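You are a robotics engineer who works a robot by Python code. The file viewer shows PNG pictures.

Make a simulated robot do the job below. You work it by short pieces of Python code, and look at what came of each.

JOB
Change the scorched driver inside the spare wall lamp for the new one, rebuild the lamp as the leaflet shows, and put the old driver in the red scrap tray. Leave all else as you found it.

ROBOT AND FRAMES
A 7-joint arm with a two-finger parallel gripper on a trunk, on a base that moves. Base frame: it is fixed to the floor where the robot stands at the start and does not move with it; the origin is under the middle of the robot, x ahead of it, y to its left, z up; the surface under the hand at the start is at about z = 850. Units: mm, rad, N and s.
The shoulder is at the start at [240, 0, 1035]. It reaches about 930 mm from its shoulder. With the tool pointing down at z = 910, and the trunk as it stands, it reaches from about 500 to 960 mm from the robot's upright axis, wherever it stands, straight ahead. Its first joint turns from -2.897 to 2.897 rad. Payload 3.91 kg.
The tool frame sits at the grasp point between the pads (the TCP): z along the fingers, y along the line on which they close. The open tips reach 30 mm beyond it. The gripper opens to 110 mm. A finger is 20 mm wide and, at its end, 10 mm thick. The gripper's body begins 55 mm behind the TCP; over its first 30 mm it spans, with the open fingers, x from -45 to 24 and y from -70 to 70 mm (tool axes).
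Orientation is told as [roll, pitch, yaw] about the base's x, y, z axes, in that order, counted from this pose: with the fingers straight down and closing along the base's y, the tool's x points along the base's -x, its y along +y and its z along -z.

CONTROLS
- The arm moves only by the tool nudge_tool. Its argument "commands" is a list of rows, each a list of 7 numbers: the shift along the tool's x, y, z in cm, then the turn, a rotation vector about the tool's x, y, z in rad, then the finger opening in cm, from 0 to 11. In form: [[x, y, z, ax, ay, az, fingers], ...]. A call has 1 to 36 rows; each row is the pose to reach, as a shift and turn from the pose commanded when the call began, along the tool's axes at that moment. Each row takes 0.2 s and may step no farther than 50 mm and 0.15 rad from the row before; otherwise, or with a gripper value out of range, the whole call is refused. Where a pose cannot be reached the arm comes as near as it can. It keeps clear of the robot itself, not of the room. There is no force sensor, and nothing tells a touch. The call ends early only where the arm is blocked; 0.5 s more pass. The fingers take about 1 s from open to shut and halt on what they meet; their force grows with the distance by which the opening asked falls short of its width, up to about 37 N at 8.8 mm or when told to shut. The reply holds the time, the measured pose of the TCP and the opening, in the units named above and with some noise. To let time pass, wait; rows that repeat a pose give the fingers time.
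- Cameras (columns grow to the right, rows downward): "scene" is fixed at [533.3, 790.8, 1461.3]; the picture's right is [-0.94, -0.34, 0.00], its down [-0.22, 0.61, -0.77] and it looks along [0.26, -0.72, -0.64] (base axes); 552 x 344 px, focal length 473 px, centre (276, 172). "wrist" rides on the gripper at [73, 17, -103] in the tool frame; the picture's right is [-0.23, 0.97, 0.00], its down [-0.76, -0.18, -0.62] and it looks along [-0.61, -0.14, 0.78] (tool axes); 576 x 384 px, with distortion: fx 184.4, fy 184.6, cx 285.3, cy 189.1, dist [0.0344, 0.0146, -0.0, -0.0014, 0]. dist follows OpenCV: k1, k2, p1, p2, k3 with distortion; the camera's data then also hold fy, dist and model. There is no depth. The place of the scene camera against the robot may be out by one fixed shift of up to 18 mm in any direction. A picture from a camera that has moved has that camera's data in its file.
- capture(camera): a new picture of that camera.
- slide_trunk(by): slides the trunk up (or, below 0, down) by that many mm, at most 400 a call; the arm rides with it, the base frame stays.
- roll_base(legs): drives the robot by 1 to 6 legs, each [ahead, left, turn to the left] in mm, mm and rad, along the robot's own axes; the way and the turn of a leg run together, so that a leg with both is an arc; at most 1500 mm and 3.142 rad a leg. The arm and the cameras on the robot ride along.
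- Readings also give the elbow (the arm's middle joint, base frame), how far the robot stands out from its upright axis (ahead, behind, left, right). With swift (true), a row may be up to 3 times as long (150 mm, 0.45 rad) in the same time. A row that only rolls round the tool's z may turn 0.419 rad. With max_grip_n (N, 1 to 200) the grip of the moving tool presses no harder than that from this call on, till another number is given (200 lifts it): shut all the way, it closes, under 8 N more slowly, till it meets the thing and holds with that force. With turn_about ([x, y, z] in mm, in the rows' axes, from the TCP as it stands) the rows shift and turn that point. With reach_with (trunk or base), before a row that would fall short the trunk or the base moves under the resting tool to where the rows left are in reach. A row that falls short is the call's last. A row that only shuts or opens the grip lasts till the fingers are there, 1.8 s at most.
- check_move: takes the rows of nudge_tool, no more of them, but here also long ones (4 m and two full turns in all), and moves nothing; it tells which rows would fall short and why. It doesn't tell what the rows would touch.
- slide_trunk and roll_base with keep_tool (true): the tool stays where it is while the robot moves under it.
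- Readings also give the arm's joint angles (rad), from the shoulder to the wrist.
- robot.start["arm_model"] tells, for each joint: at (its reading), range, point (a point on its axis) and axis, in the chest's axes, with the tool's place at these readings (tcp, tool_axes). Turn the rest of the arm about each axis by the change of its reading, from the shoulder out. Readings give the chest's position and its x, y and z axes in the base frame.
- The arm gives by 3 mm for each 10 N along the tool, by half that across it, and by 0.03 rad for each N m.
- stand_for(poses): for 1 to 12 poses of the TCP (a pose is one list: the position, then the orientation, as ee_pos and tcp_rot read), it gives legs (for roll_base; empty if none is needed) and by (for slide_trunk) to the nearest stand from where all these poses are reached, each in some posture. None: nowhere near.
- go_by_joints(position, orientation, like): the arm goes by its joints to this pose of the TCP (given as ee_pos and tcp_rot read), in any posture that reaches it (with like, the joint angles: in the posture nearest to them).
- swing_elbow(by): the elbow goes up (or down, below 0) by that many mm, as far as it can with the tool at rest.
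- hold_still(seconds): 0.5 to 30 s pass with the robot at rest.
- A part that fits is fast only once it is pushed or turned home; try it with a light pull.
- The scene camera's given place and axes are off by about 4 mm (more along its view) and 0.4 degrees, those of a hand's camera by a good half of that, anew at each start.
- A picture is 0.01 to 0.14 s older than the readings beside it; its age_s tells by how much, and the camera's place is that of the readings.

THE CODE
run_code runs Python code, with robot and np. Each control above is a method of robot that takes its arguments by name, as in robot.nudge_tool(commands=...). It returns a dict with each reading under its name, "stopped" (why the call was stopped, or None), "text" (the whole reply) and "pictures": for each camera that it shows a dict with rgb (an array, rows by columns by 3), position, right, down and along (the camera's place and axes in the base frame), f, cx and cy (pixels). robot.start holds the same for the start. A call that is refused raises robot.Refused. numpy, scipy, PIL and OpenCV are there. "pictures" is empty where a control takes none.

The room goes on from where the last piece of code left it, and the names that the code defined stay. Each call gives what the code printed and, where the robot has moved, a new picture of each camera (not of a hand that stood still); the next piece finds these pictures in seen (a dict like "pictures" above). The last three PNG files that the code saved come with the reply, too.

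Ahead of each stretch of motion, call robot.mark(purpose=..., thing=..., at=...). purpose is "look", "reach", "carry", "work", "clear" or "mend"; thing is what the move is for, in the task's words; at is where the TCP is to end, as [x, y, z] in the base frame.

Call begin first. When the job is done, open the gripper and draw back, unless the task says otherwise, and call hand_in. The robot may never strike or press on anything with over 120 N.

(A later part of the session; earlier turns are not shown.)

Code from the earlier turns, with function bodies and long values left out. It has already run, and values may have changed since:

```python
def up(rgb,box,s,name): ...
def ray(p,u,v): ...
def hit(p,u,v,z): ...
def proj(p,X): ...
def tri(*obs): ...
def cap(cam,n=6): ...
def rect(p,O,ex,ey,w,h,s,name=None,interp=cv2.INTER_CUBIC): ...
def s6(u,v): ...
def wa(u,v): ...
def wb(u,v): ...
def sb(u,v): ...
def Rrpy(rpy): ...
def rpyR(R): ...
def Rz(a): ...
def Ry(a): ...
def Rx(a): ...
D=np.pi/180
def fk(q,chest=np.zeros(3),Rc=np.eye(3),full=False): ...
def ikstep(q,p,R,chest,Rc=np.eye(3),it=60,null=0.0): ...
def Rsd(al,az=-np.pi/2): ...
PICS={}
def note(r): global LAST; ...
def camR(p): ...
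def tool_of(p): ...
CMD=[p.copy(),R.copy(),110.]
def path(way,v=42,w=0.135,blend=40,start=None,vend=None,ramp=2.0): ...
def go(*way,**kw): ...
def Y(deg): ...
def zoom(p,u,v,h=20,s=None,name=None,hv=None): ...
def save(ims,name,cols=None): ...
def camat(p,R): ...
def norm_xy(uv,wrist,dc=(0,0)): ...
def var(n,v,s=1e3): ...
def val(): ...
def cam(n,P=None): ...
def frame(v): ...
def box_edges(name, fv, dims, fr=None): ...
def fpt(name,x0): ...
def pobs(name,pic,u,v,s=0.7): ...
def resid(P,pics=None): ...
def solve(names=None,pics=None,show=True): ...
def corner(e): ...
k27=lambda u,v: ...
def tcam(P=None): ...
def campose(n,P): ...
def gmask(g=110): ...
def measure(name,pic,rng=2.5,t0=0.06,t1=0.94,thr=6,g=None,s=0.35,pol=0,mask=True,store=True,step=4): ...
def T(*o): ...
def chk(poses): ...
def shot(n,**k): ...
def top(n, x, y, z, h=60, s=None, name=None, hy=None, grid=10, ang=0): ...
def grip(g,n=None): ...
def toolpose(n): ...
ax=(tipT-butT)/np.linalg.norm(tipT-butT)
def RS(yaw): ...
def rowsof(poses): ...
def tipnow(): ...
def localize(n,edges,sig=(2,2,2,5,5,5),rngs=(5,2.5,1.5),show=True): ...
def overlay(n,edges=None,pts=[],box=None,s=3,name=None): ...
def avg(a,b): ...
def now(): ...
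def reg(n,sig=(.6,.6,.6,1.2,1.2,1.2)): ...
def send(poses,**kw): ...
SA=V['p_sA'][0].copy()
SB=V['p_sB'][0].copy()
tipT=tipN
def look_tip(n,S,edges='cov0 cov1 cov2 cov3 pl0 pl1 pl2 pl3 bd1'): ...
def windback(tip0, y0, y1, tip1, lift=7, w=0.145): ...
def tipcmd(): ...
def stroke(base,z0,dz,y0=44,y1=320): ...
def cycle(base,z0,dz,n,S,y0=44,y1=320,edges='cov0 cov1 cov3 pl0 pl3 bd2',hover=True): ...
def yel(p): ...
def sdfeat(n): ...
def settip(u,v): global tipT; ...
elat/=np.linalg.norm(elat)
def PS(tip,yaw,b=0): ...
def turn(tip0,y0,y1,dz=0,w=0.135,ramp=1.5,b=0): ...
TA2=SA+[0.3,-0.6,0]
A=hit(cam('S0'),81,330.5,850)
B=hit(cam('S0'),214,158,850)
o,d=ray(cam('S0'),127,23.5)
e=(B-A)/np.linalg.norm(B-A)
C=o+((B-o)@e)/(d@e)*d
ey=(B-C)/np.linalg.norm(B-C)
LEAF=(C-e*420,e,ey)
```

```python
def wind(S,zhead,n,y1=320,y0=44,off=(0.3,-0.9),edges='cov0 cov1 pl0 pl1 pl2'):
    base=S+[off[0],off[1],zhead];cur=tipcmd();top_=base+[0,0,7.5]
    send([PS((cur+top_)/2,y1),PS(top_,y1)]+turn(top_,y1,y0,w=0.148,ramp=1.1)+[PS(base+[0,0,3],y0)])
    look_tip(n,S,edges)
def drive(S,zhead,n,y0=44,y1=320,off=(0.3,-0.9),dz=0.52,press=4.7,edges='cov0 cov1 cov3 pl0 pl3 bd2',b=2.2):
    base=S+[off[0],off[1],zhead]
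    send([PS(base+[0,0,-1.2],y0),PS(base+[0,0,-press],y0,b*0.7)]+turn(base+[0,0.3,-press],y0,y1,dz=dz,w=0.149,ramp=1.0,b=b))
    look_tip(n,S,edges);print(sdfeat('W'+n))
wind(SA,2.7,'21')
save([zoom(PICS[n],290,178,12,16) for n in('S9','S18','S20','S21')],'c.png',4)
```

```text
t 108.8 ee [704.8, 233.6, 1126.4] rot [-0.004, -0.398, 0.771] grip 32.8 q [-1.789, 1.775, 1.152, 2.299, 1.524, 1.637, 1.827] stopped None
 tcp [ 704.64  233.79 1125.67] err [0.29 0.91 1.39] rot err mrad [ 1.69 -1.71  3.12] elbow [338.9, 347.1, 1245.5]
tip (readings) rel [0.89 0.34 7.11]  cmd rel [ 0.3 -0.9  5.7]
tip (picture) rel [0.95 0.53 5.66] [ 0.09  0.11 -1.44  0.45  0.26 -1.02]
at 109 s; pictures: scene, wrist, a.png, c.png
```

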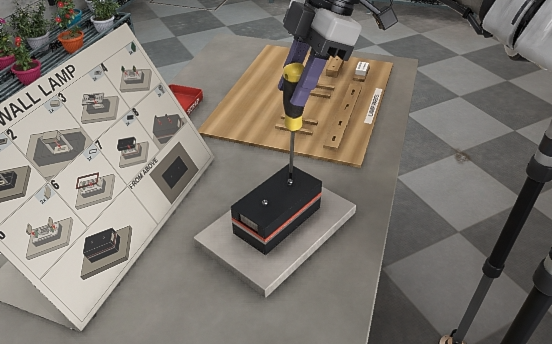

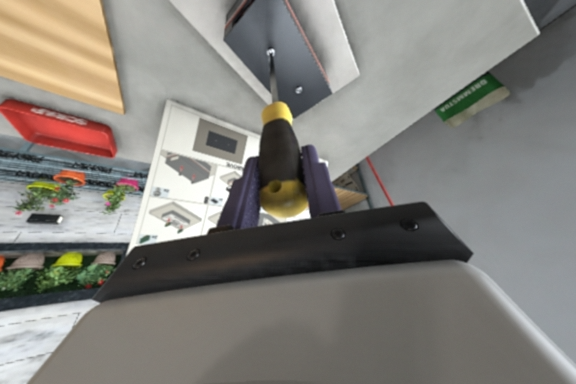

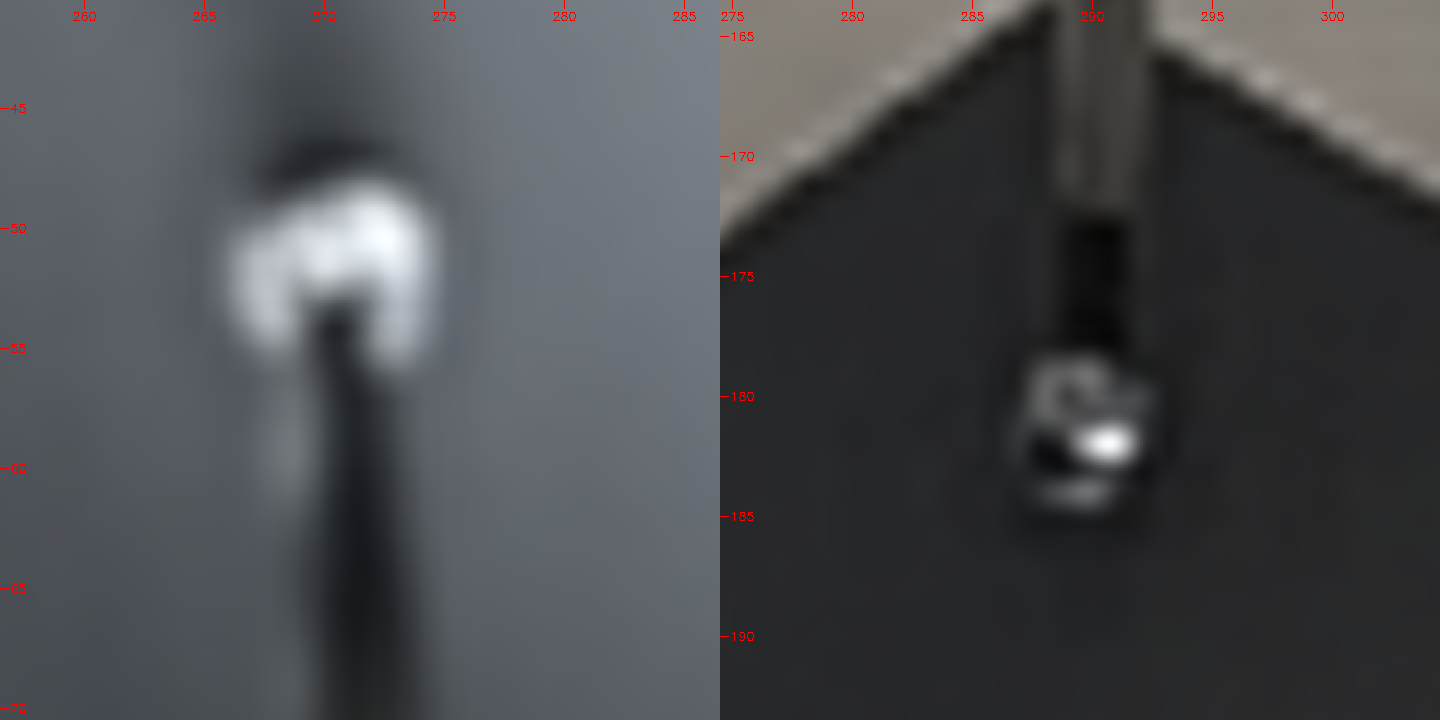

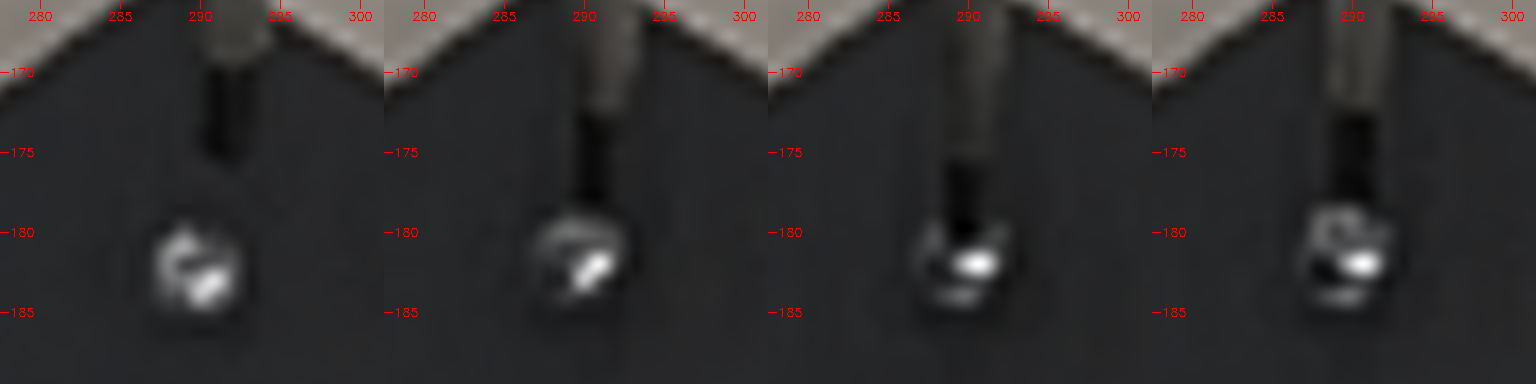

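```python
settip(270.3,53.5)
drive(SA,2.7,'22',off=(0.0,-0.9))
wind(SA,3.3,'23',off=(0.0,-0.9))
save([zoom(PICS[n],290,178,12,16) for n in('S20','S21','S22','S23')]+[zoom(PICS[n],271,55,12,16) for n in('W20','W21','W22','W23')],'c.png',4)
```

```text
tipT [ 62.97  -0.91 173.45] -> [ 63.08  -1.   173.44]
t 116.2 ee [703.0, 246.2, 1119.5] rot [0.003, -0.409, -0.697] grip 32.8 q [-1.974, 1.934, 1.346, 2.08, 0.927, 1.232, -2.555] stopped None
 tcp [ 703.12  246.49 1119.89] err [-0.49  0.7   2.74] rot err mrad [ -4.09 -13.68   2.07] elbow [279.6, 319.7, 1291.8]
tip (readings) rel [-0.06  0.27  1.38]  cmd rel [-2.11  0.31 -1.48]
tip (picture) rel [0.55 0.52 1.99] [ 0.5   0.14  0.61  0.65 -0.66 -1.06]
[ 275.23  112.65  403.88  283.08  197.3  1448.31]
t 124.4 ee [702.2, 233.2, 1124.1] rot [0.0, -0.398, 0.767] grip 32.8 q [-1.773, 1.73, 1.136, 2.302, 1.546, 1.682, 1.831] stopped None
 tcp [ 702.95  233.67 1124.43] err [-1.11  0.64 -0.5 ] rot err mrad [ 2.94 -0.55 -0.59] elbow [339.8, 350.7, 1225.4]
tip (readings) rel [-1.    0.28  5.82]  cmd rel [ 0.  -0.9  6.3]
tip (picture) rel [-0.27  1.03  5.09] [ 0.64  0.62 -0.73  0.67 -0.51 -0.42]
at 124 s; pictures: scene, wrist, a.png, c.png
```

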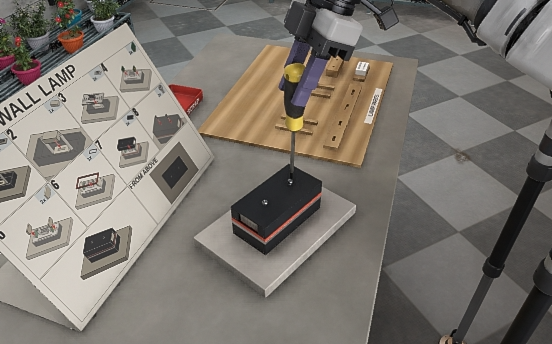

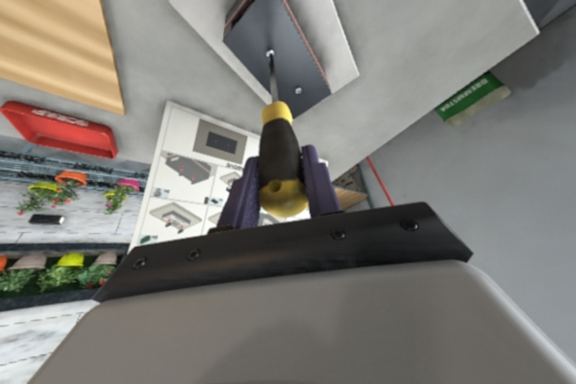

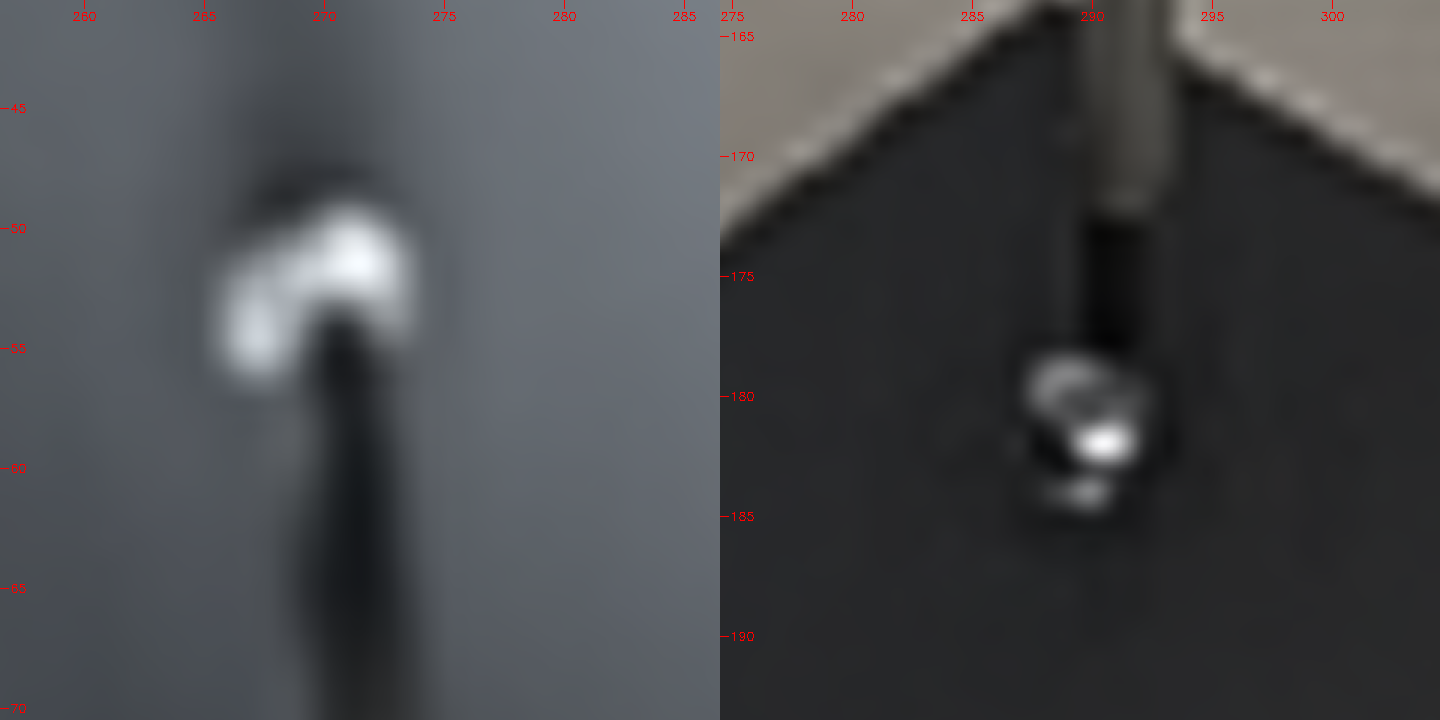

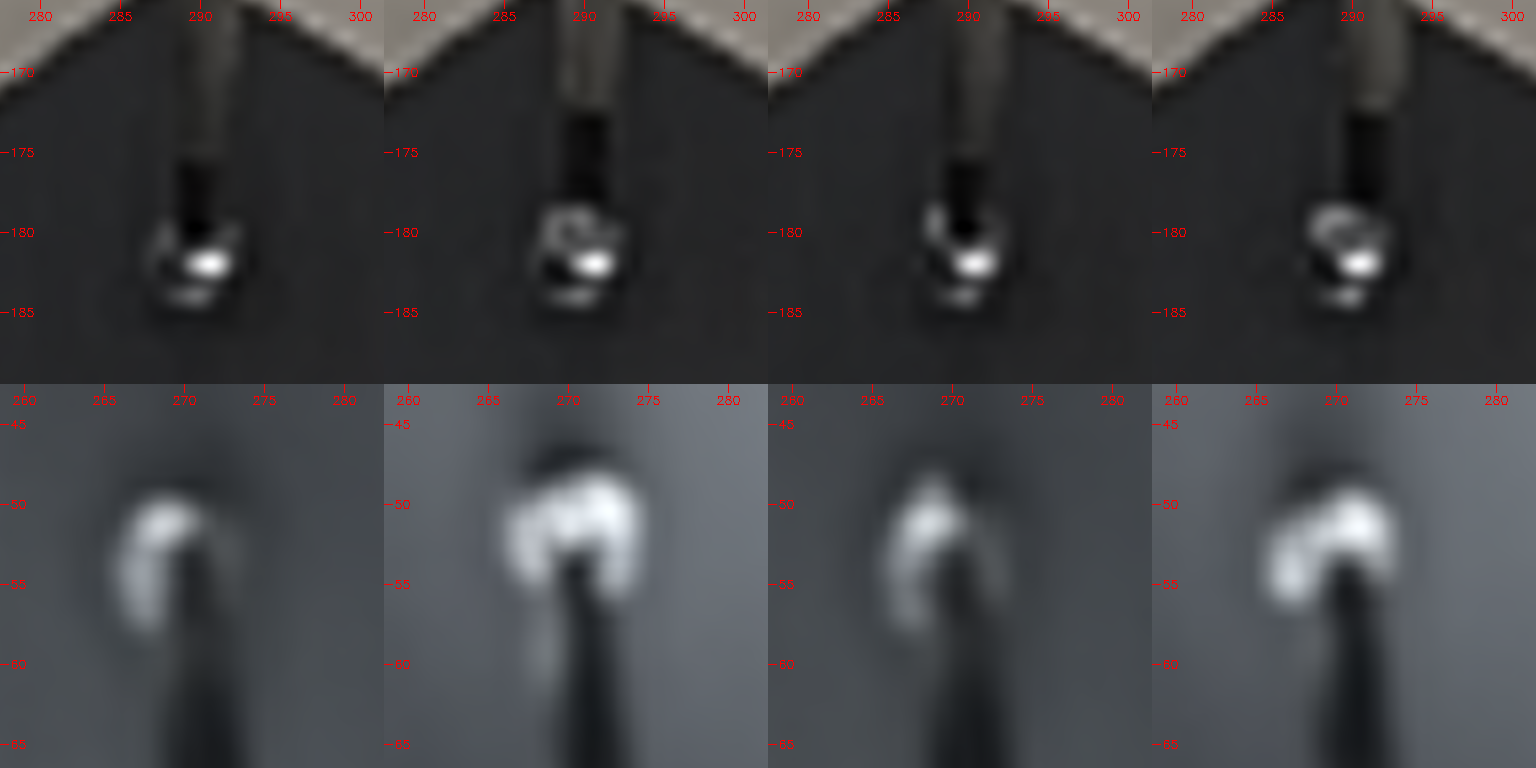

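```python
def look_tip(n,S,edges='cov0 cov1 cov2 cov3 pl0 pl1 pl2 pl3 bd1'):
    w=shot(n);t,R=now();a=t+R@tipT-S;b=a
    if edges:
        t,R=localize('W'+n,edges.split(),sig=(1,1,1,2,2,2),rngs=(3,1.5),show=False);b=t+R@tipT-S
    print(n,'tip readings',a,'picture',b,'cmd',CMD[0]+CMD[1]@tipT-S)
    uv=proj(cam('S'+n),S)[0]
    save([zoom(PICS['W'+n],272,56,15,24),zoom(PICS['S'+n],uv[0],uv[1]-3,15,24)],'a.png')
    return b
def drive(S,zhead,n,y0=44,y1=320,off=(0.3,-0.9),dz=0.52,press=4.7,edges='cov0 cov1 cov3 pl0 pl3 bd2',b=2.2):
    base=S+[off[0],off[1],zhead]
    send([PS(base+[0,0,-1.2],y0),PS(base+[0,0,-press],y0,b*0.7)]+turn(base+[0,0.3,-press],y0,y1,dz=dz,w=0.149,ramp=1.0,b=b))
    r=look_tip(n,S,edges);print(sdfeat('W'+n));return r
r=drive(SA,3.3,'24',off=(0.3,-1.1))
if abs(r[2]-2.4)<1.3:
    wind(SA,3.8,'25',off=(0.2,-1.0))
    r=drive(SA,3.8,'26',off=(0.2,-1.0))
ns=[n for n in('22','24','25','26') if 'S'+n in PICS]
save([zoom(PICS['S'+n],290,178,12,16) for n in ns]+[zoom(PICS['W'+n],271,55,12,16) for n in ns],'c.png',len(ns))
```

```text
t 131.8 ee [703.7, 245.9, 1121.1] rot [0.002, -0.405, -0.701] grip 32.8 q [-1.974, 1.951, 1.351, 2.075, 0.913, 1.229, -2.546] stopped None
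 tcp [ 703.57  246.52 1121.  ] err [-0.33  0.93  3.25] rot err mrad [ -1.97 -10.54  -1.48] elbow [281.3, 318.3, 1296.5]
24 tip readings [-0.21  0.67  2.45] picture [0.3  0.97 2.59] cmd [-1.81  0.11 -0.88]
[ 275.22  112.41  401.94  283.02  196.88 1453.19]
t 139.9 ee [704.1, 233.2, 1125.8] rot [-0.003, -0.397, 0.772] grip 32.8 q [-1.773, 1.742, 1.136, 2.297, 1.539, 1.676, 1.826] stopped None
 tcp [ 704.67  233.42 1126.  ] err [0.42 0.49 0.57] rot err mrad [ 1.27 -1.59  3.81] elbow [340.2, 351.0, 1228.0]
25 tip readings [ 0.89 -0.24  7.39] picture [1.06 0.96 6.34] cmd [ 0.2 -1.   6.8]
t 147.3 ee [704.5, 246.1, 1121.0] rot [0.0, -0.406, -0.699] grip 32.8 q [-1.967, 1.922, 1.337, 2.075, 0.935, 1.25, -2.566] stopped None
 tcp [ 704.43  245.74 1121.19] err [0.62 0.05 2.94] rot err mrad [ -4.58 -10.51   0.25] elbow [280.4, 324.1, 1286.7]
26 tip readings [ 0.65 -0.58  2.67] picture [0.72 0.97 2.67] cmd [-1.91  0.21 -0.38]
[ 275.16  112.12  398.44  282.94  196.54 1458.06]
at 147 s; pictures: scene, wrist, a.png, c.png
```

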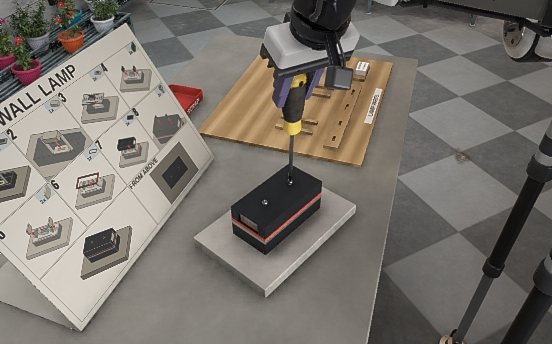

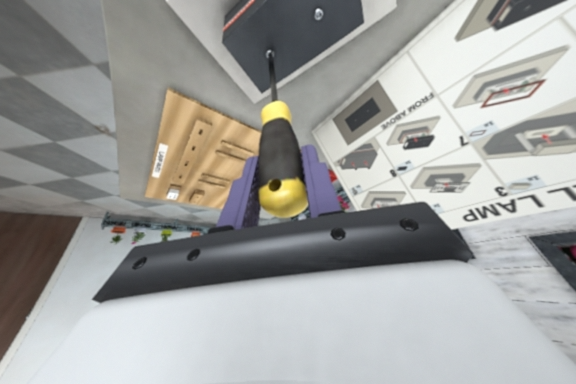

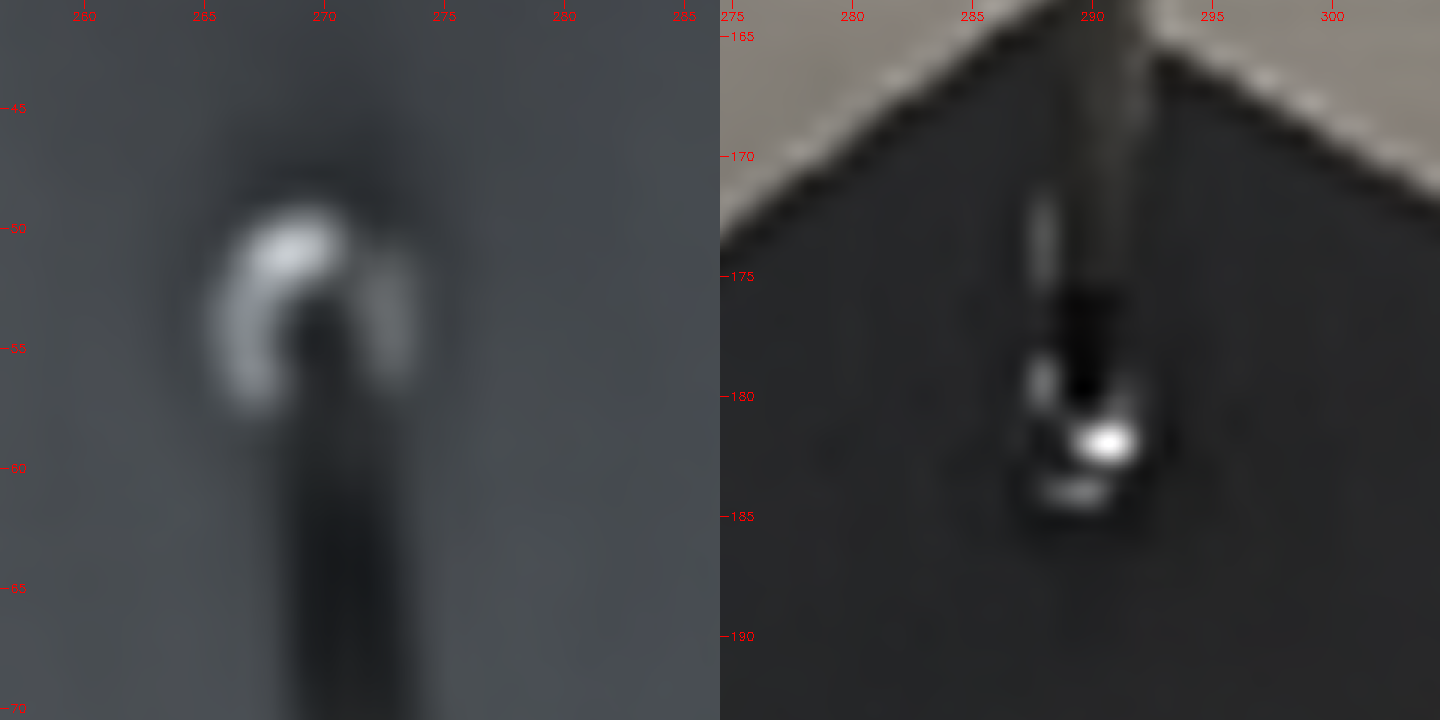

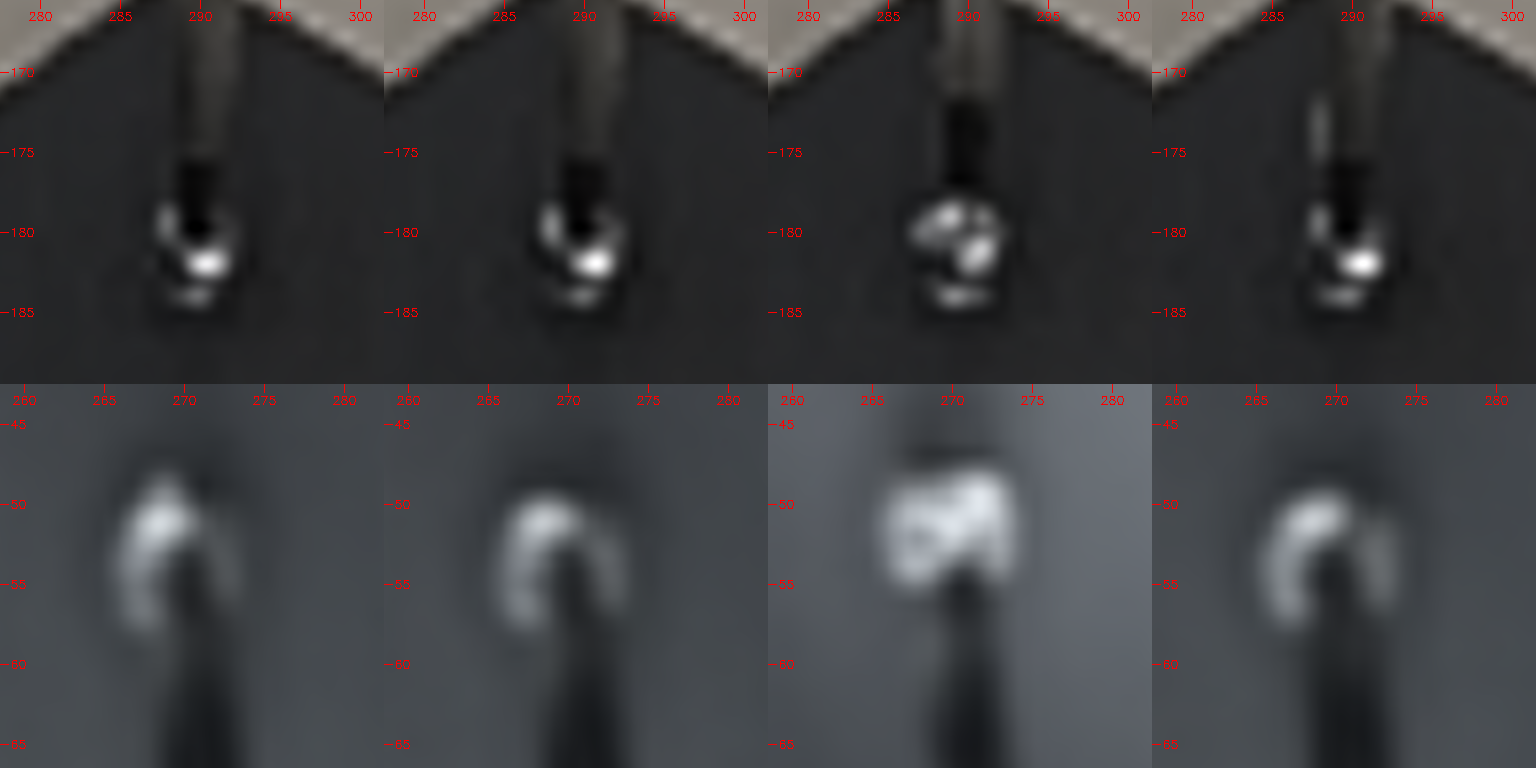

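```python
go(PS(SA+[0.2,-0.6,4],320),PS(SA+[0.2,-0.6,20],320),v=8,blend=1)
look_tip('27',SA,None)
save([zoom(PICS['S'+n],290,175,14,16) for n in('25','26','27')]+[zoom(PICS['W'+n],271,52,14,16) for n in('25','26','27')],'c.png',3)
```

```text
t 149.1 ee [704.7, 245.1, 1137.5] rot [-0.005, -0.392, -0.697] grip 32.8 q [-1.962, 1.95, 1.304, 2.051, 0.902, 1.285, -2.571] stopped None
 tcp [ 704.81  244.51 1138.63] err [-1.1  -0.37 -0.  ] rot err mrad [0.95 2.48 0.8 ] elbow [287.9, 320.8, 1295.1]
27 tip readings [-1.35 -0.79 19.98] picture [-1.35 -0.79 19.98] cmd [ 0.2 -0.6 20. ]
at 149 s; pictures: scene, wrist, a.png, c.png
```

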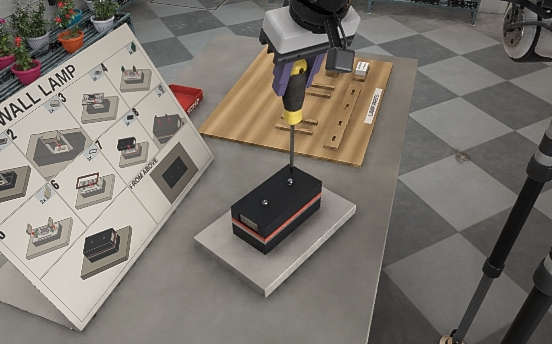

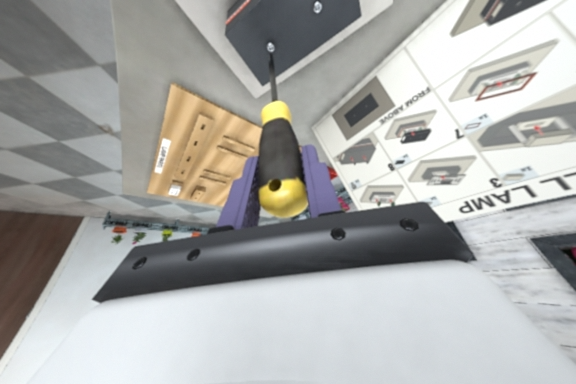

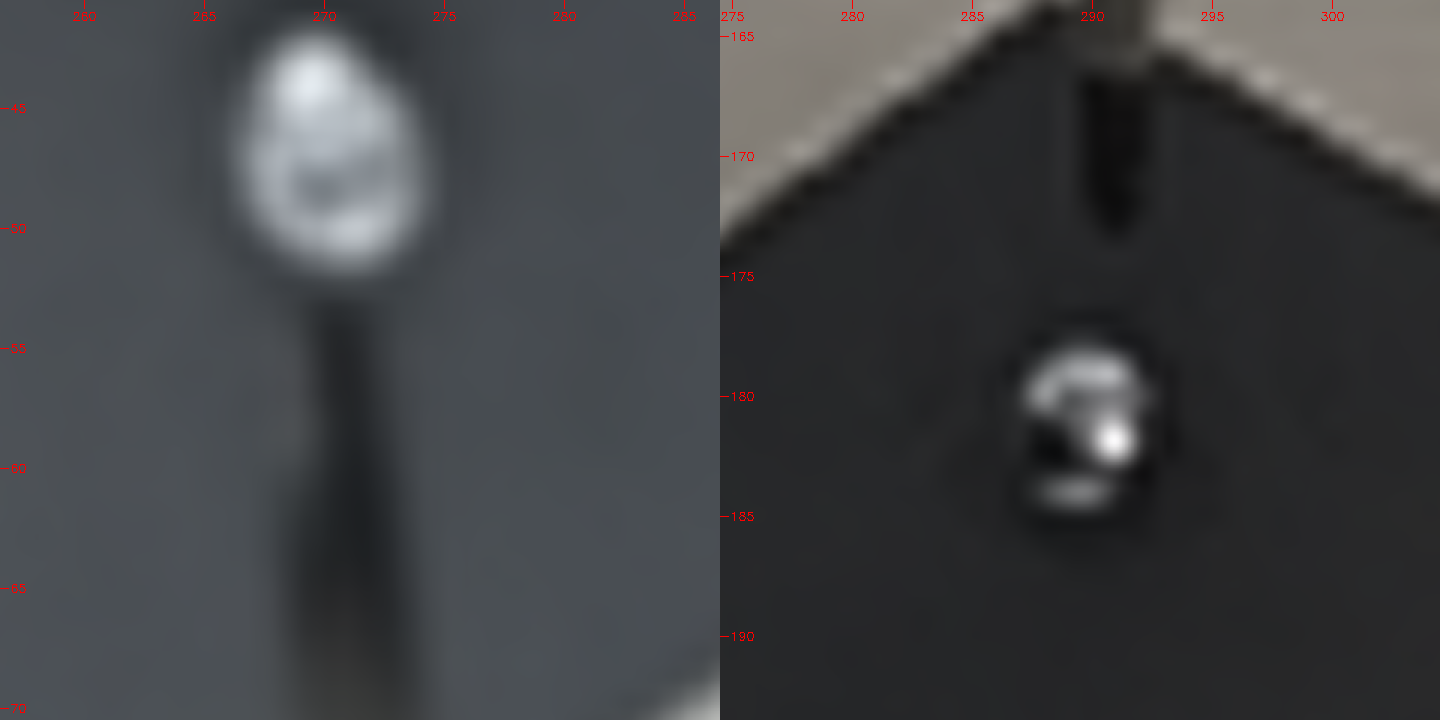

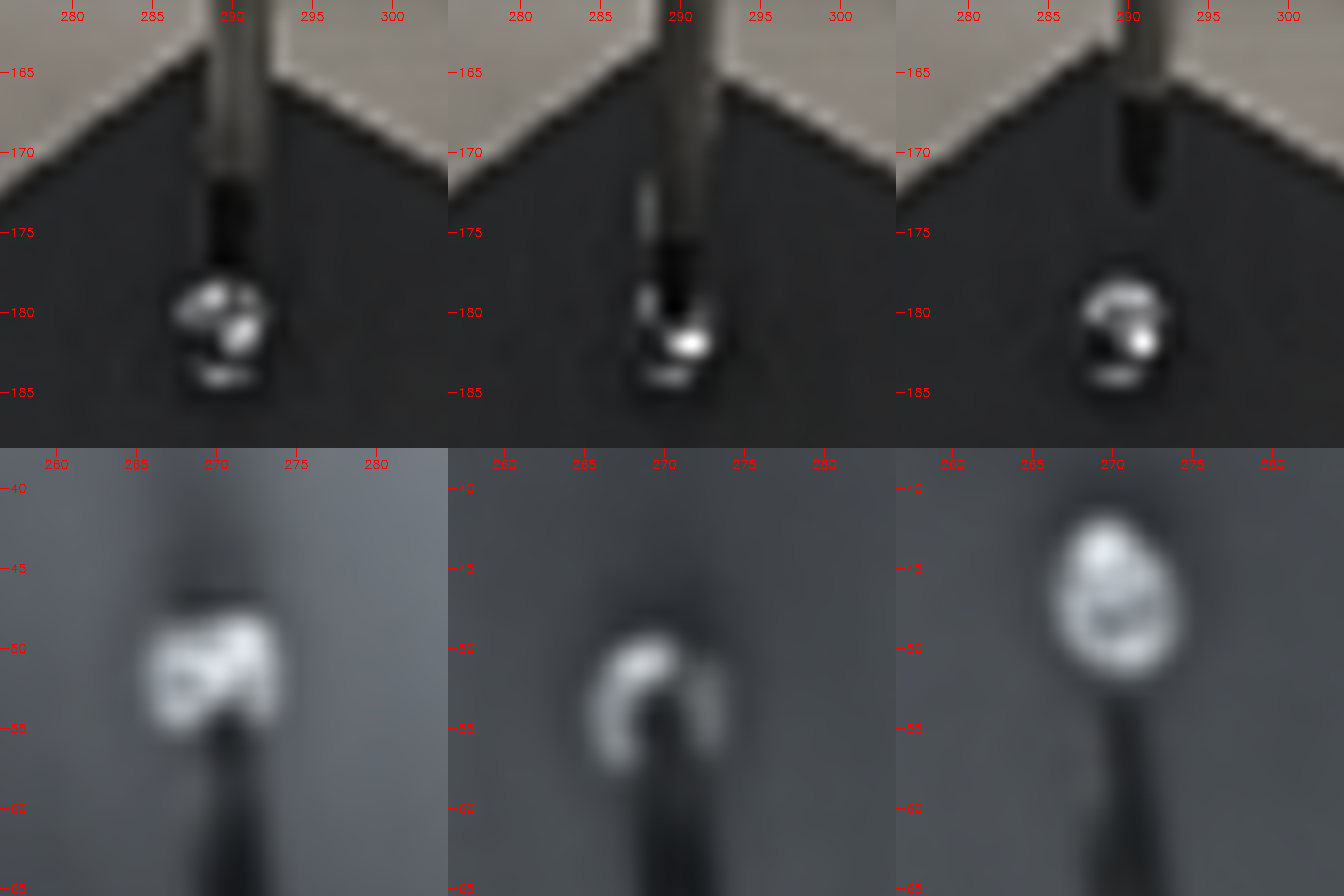

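```python
settip(270.1,53.2)
robot.mark(purpose='work',thing='unscrew the second cover screw',at=[float(x) for x in PS(SB,0)[0]])
a=tipcmd();b=SB+[0,-0.6,14]
n=39;k=np.arange(n)+0.5;sp=np.minimum(1,np.minimum(k+0.3,n-k+0.2)/1.1);s=np.cumsum(sp)/sp.sum()
pp=[PS(a+(b-a)*min(1,x*1.3),320-(320-6)*x) for x in s]+[PS(SB+[0,-0.6,8],6),PS(SB+[0,-0.6,3],6)]
print(chk(pp[::3]+[PS(SB,y) for y in range(20,326,20)]))
send(pp)
look_tip('28',SB,'cov0 cov1 cov3 pl0 pl3 bd1')
print(proj(cam('W28'),[SB]),proj(cam('S28'),[SB]))
```

```text
tipT [ 63.08  -1.   173.44] -> [ 63.4   -1.15 173.44]
every row is in reach
t 158.2 ee [724.3, 298.1, 1121.6] rot [-0.003, -0.396, 0.108] grip 32.6 q [-1.845, 1.604, 1.15, 2.086, 1.473, 1.548, 2.77] stopped None
 tcp [ 724.01  298.41 1121.67] err [-1.21  1.05  0.53] rot err mrad [0.51 1.   2.13] elbow [313.5, 356.5, 1181.1]
28 tip readings [-1.4   0.56  3.52] picture [-1.63  1.45  4.29] cmd [ 0.  -0.6  3. ]
[[268.98  53.02]] [[264.51 201.85]]
at 158 s; pictures: scene, wrist, a.png
```

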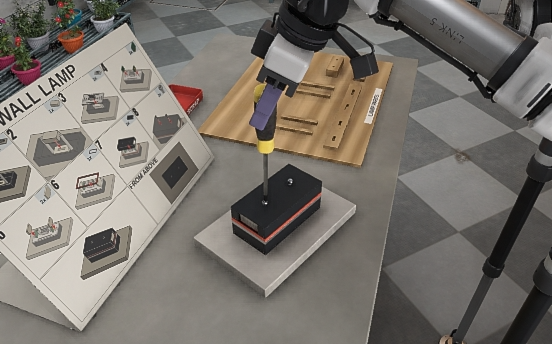

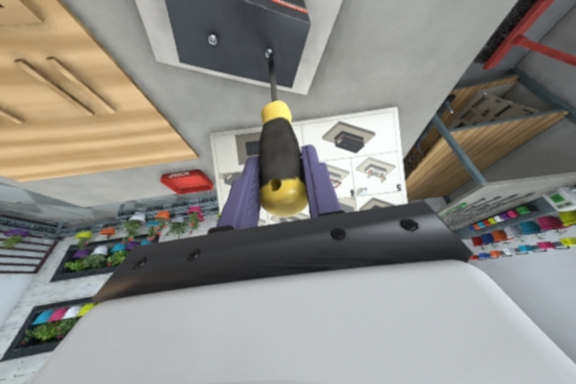

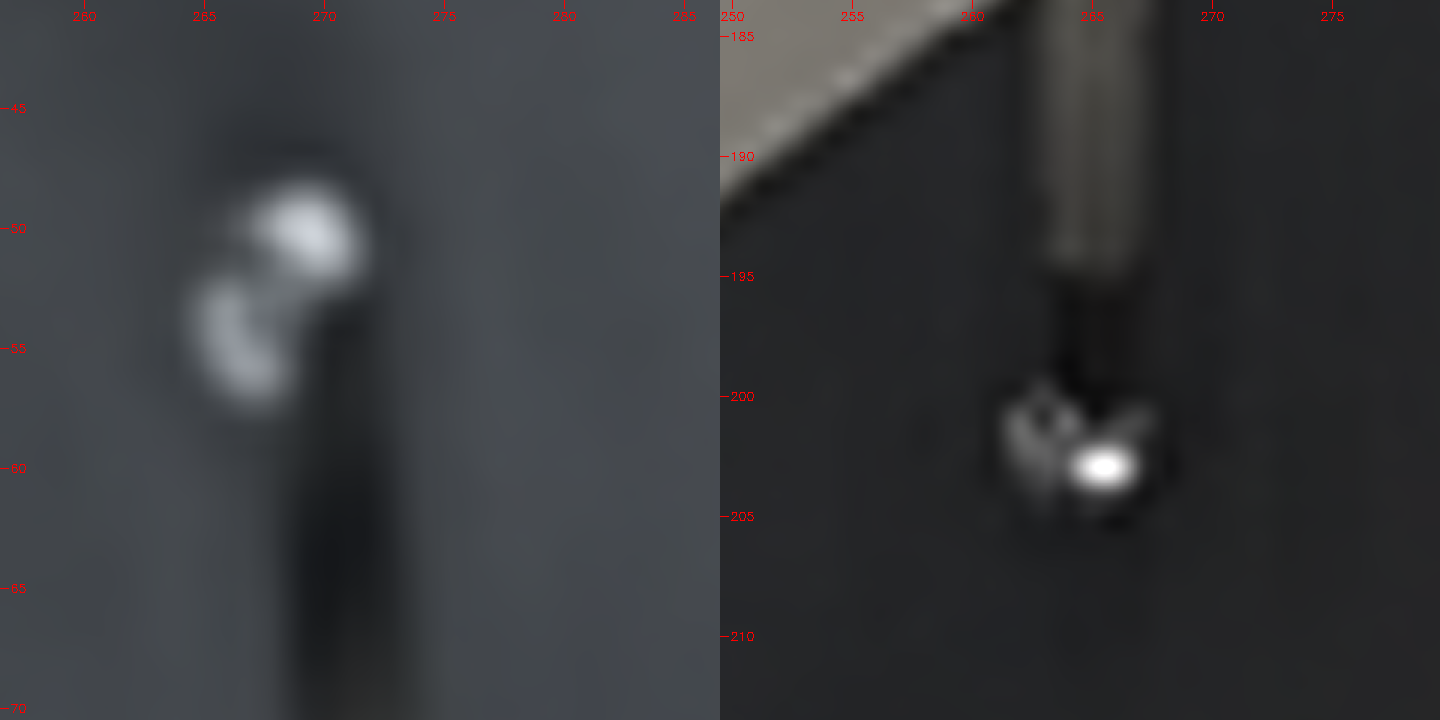

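```python
SB[2]=SA[2]
base=SB+[0.9,-1.9,0]
pp=[PS(base+[0,0,1.5],6),PS(base+[0,0,-1.2],6),PS(base+[0,0,-5.3],6,1.7)]+turn(SB+[0.3,-0.8,-5.3],6,110,dz=0.1,w=0.12,b=2.5)
send(pp)
r=look_tip('29',SB,'cov0 cov2 cov3 pl0 pl2');print(sdfeat('W29'))
```

```text
t 162.4 ee [735.2, 286.9, 1116.6] rot [-0.006, -0.409, 1.919] grip 32.6 q [-1.546, 1.92, 1.396, 1.951, 1.484, 1.876, 0.833] stopped None
 tcp [ 735.6   287.69 1117.06] err [-1.16  1.82  3.51] rot err mrad [13.3   1.63 -2.64] elbow [424.0, 335.9, 1282.1]
29 tip readings [ 0.42  1.38 -1.55] picture [ 0.88  1.14 -1.88] cmd [ 1.86 -2.89 -5.2 ]
[ 275.73  111.53  403.06  281.45  196.05 1169.75]
at 162 s; pictures: scene, wrist, a.png
```

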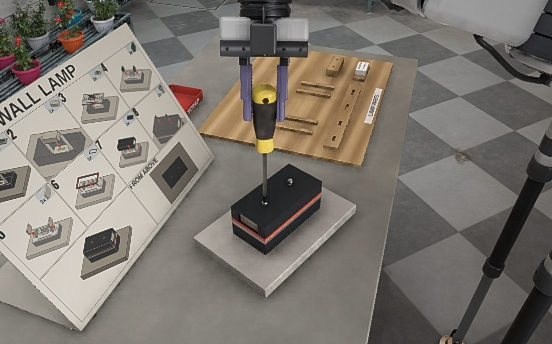

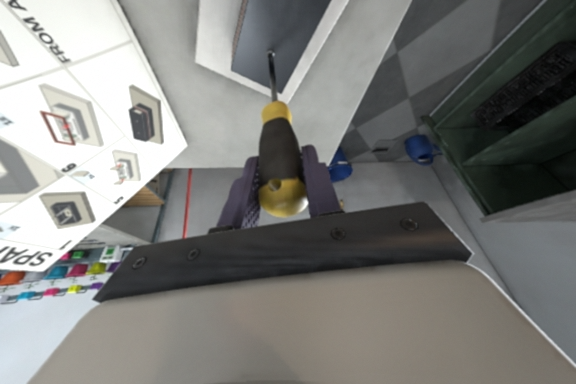

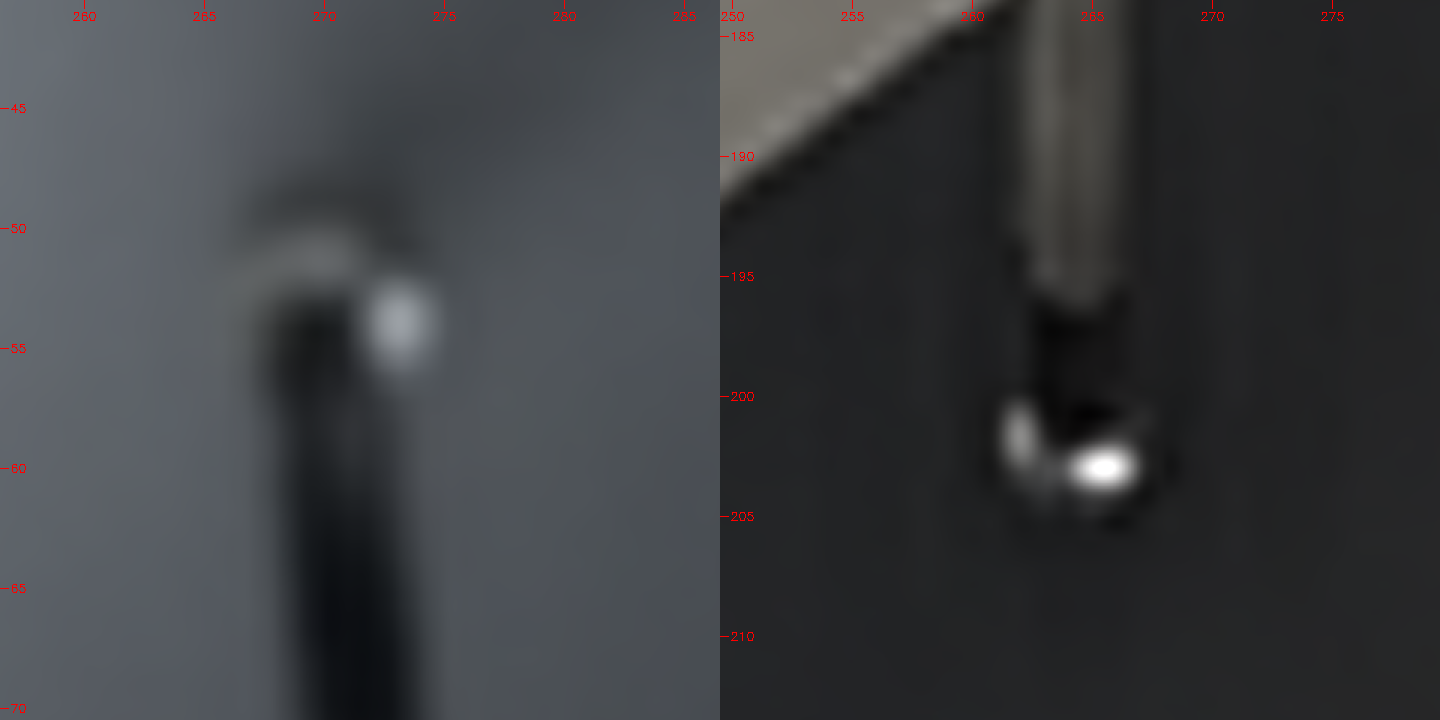

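```python
send(turn(SB+[0.3,-0.8,-5.2],110,320,dz=0.4,w=0.149,b=2.4,ramp=1.2))
r=look_tip('30',SB,'cov0 cov3 pl0 pl3 bd1');print(sdfeat('W30'))
NP=[31]
def nx():
    NP[0]+=1;return str(NP[0]-1)
def wind(S,zhead,n,y1=320,y0=44,off=(0.3,-0.9),edges='cov0 cov1 pl0 pl1 pl2'):
    base=S+[off[0],off[1],zhead];cur=tipcmd();top_=base+[0,0,7.5]
    send([PS((cur+top_)/2,y1),PS(top_,y1)]+turn(top_,y1,y0,w=0.148,ramp=1.1)+[PS(base+[0,0,3],y0)])
    return look_tip(n,S,edges)
def out_cycle(S,zh,e1,e2):
    off=np.array([0.3,-1.0])
    h=wind(S,zh,nx(),off=off,edges=e1)
    err=h[:2]-[0.6,0.7]
    if np.linalg.norm(err)>2.5: print('aim off');return False
    r=drive(S,zh,nx(),off=off-0.6*err,edges=e2)
    return abs(r[2]-(zh+0.52-1.35))<1.3
zh=0.55
if abs(r[2]+0.8)<1.2:
    for i in range(2):
        ok=out_cycle(SB,zh,'cov0 cov1 cov2 pl0 pl1 pl2','cov0 cov3 pl0 pl3 bd1');zh+=0.52
        if not ok: break
print(zh,NP)
save([zoom(PICS['S%d'%n],264.5,198,12,12) for n in range(29,NP[0])]+[zoom(PICS['W%d'%n],271,55,12,12) for n in range(29,NP[0])],'c.png',NP[0]-29)
```

```text
t 168.0 ee [725.9, 305.4, 1118.4] rot [-0.001, -0.409, -0.7] grip 32.5 q [-1.904, 1.937, 1.435, 1.881, 0.911, 1.272, -2.409] stopped None
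 tcp [ 726.04  305.03 1118.1 ] err [-0.35  1.07  4.15] rot err mrad [ -7.24 -12.01  -0.8 ] elbow [303.8, 324.8, 1289.6]
30 tip readings [-0.14 -0.08 -0.52] picture [-0.18  0.37 -0.74] cmd [-2.    0.19 -4.8 ]
[ 275.    111.92  396.12  282.62  196.03 1471.25]
t 176.3 ee [726.8, 292.1, 1121.8] rot [-0.002, -0.398, 0.766] grip 32.5 q [-1.796, 1.759, 1.223, 2.149, 1.583, 1.592, 1.995] stopped None
 tcp [ 726.83  291.92 1121.29] err [ 0.02  0.32 -1.  ] rot err mrad [ 2.35 -0.18 -1.52] elbow [332.3, 351.6, 1232.6]
31 tip readings [ 0.36 -0.26  2.56] picture [ 0.31 -0.    1.11] cmd [ 0.3  -1.    3.55]
t 183.7 ee [725.1, 305.5, 1118.7] rot [-0.006, -0.411, -0.701] grip 32.5 q [-1.897, 1.895, 1.408, 1.88, 0.946, 1.306, -2.431] stopped None
 tcp [ 725.61  305.49 1118.34] err [-1.15  1.08  3.22] rot err mrad [-11.25 -10.77  -2.84] elbow [306.1, 334.0, 1276.2]
32 tip readings [-0.82 -0.38 -0.25] picture [-0.55  0.3  -0.53] cmd [-1.64  0.63 -3.63]
[ 274.98  111.65  400.    282.31  195.45 1480.31]
t 192.1 ee [725.7, 293.9, 1123.6] rot [-0.005, -0.396, 0.767] grip 32.5 q [-1.803, 1.765, 1.22, 2.145, 1.574, 1.587, 2.002] stopped None
 tcp [ 725.88  293.9  1122.93] err [-0.93  2.31  0.12] rot err mrad [-0.91 -0.82 -2.83] elbow [334.9, 350.3, 1237.9]
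33 tip readings [-0.46  1.12  4.19] picture [-0.59  0.54  1.97] cmd [ 0.3  -1.    4.07]
t 199.5 ee [724.8, 304.6, 1118.2] rot [0.0, -0.405, -0.698] grip 32.5 q [-1.897, 1.913, 1.414, 1.88, 0.934, 1.3, -2.428] stopped None
 tcp [ 725.13  304.91 1119.07] err [-2.16  0.83  3.43] rot err mrad [-3.55 -7.82  0.26] elbow [303.4, 332.4, 1278.8]
34 tip readings [-1.81  0.48  0.39] picture [-1.11  0.67  0.64] cmd [-1.09  0.31 -3.11]
[ 275.05  111.46  392.62  282.14  194.94 1490.31]
1.59 [35]
at 200 s; pictures: scene, wrist, a.png, c.png
```

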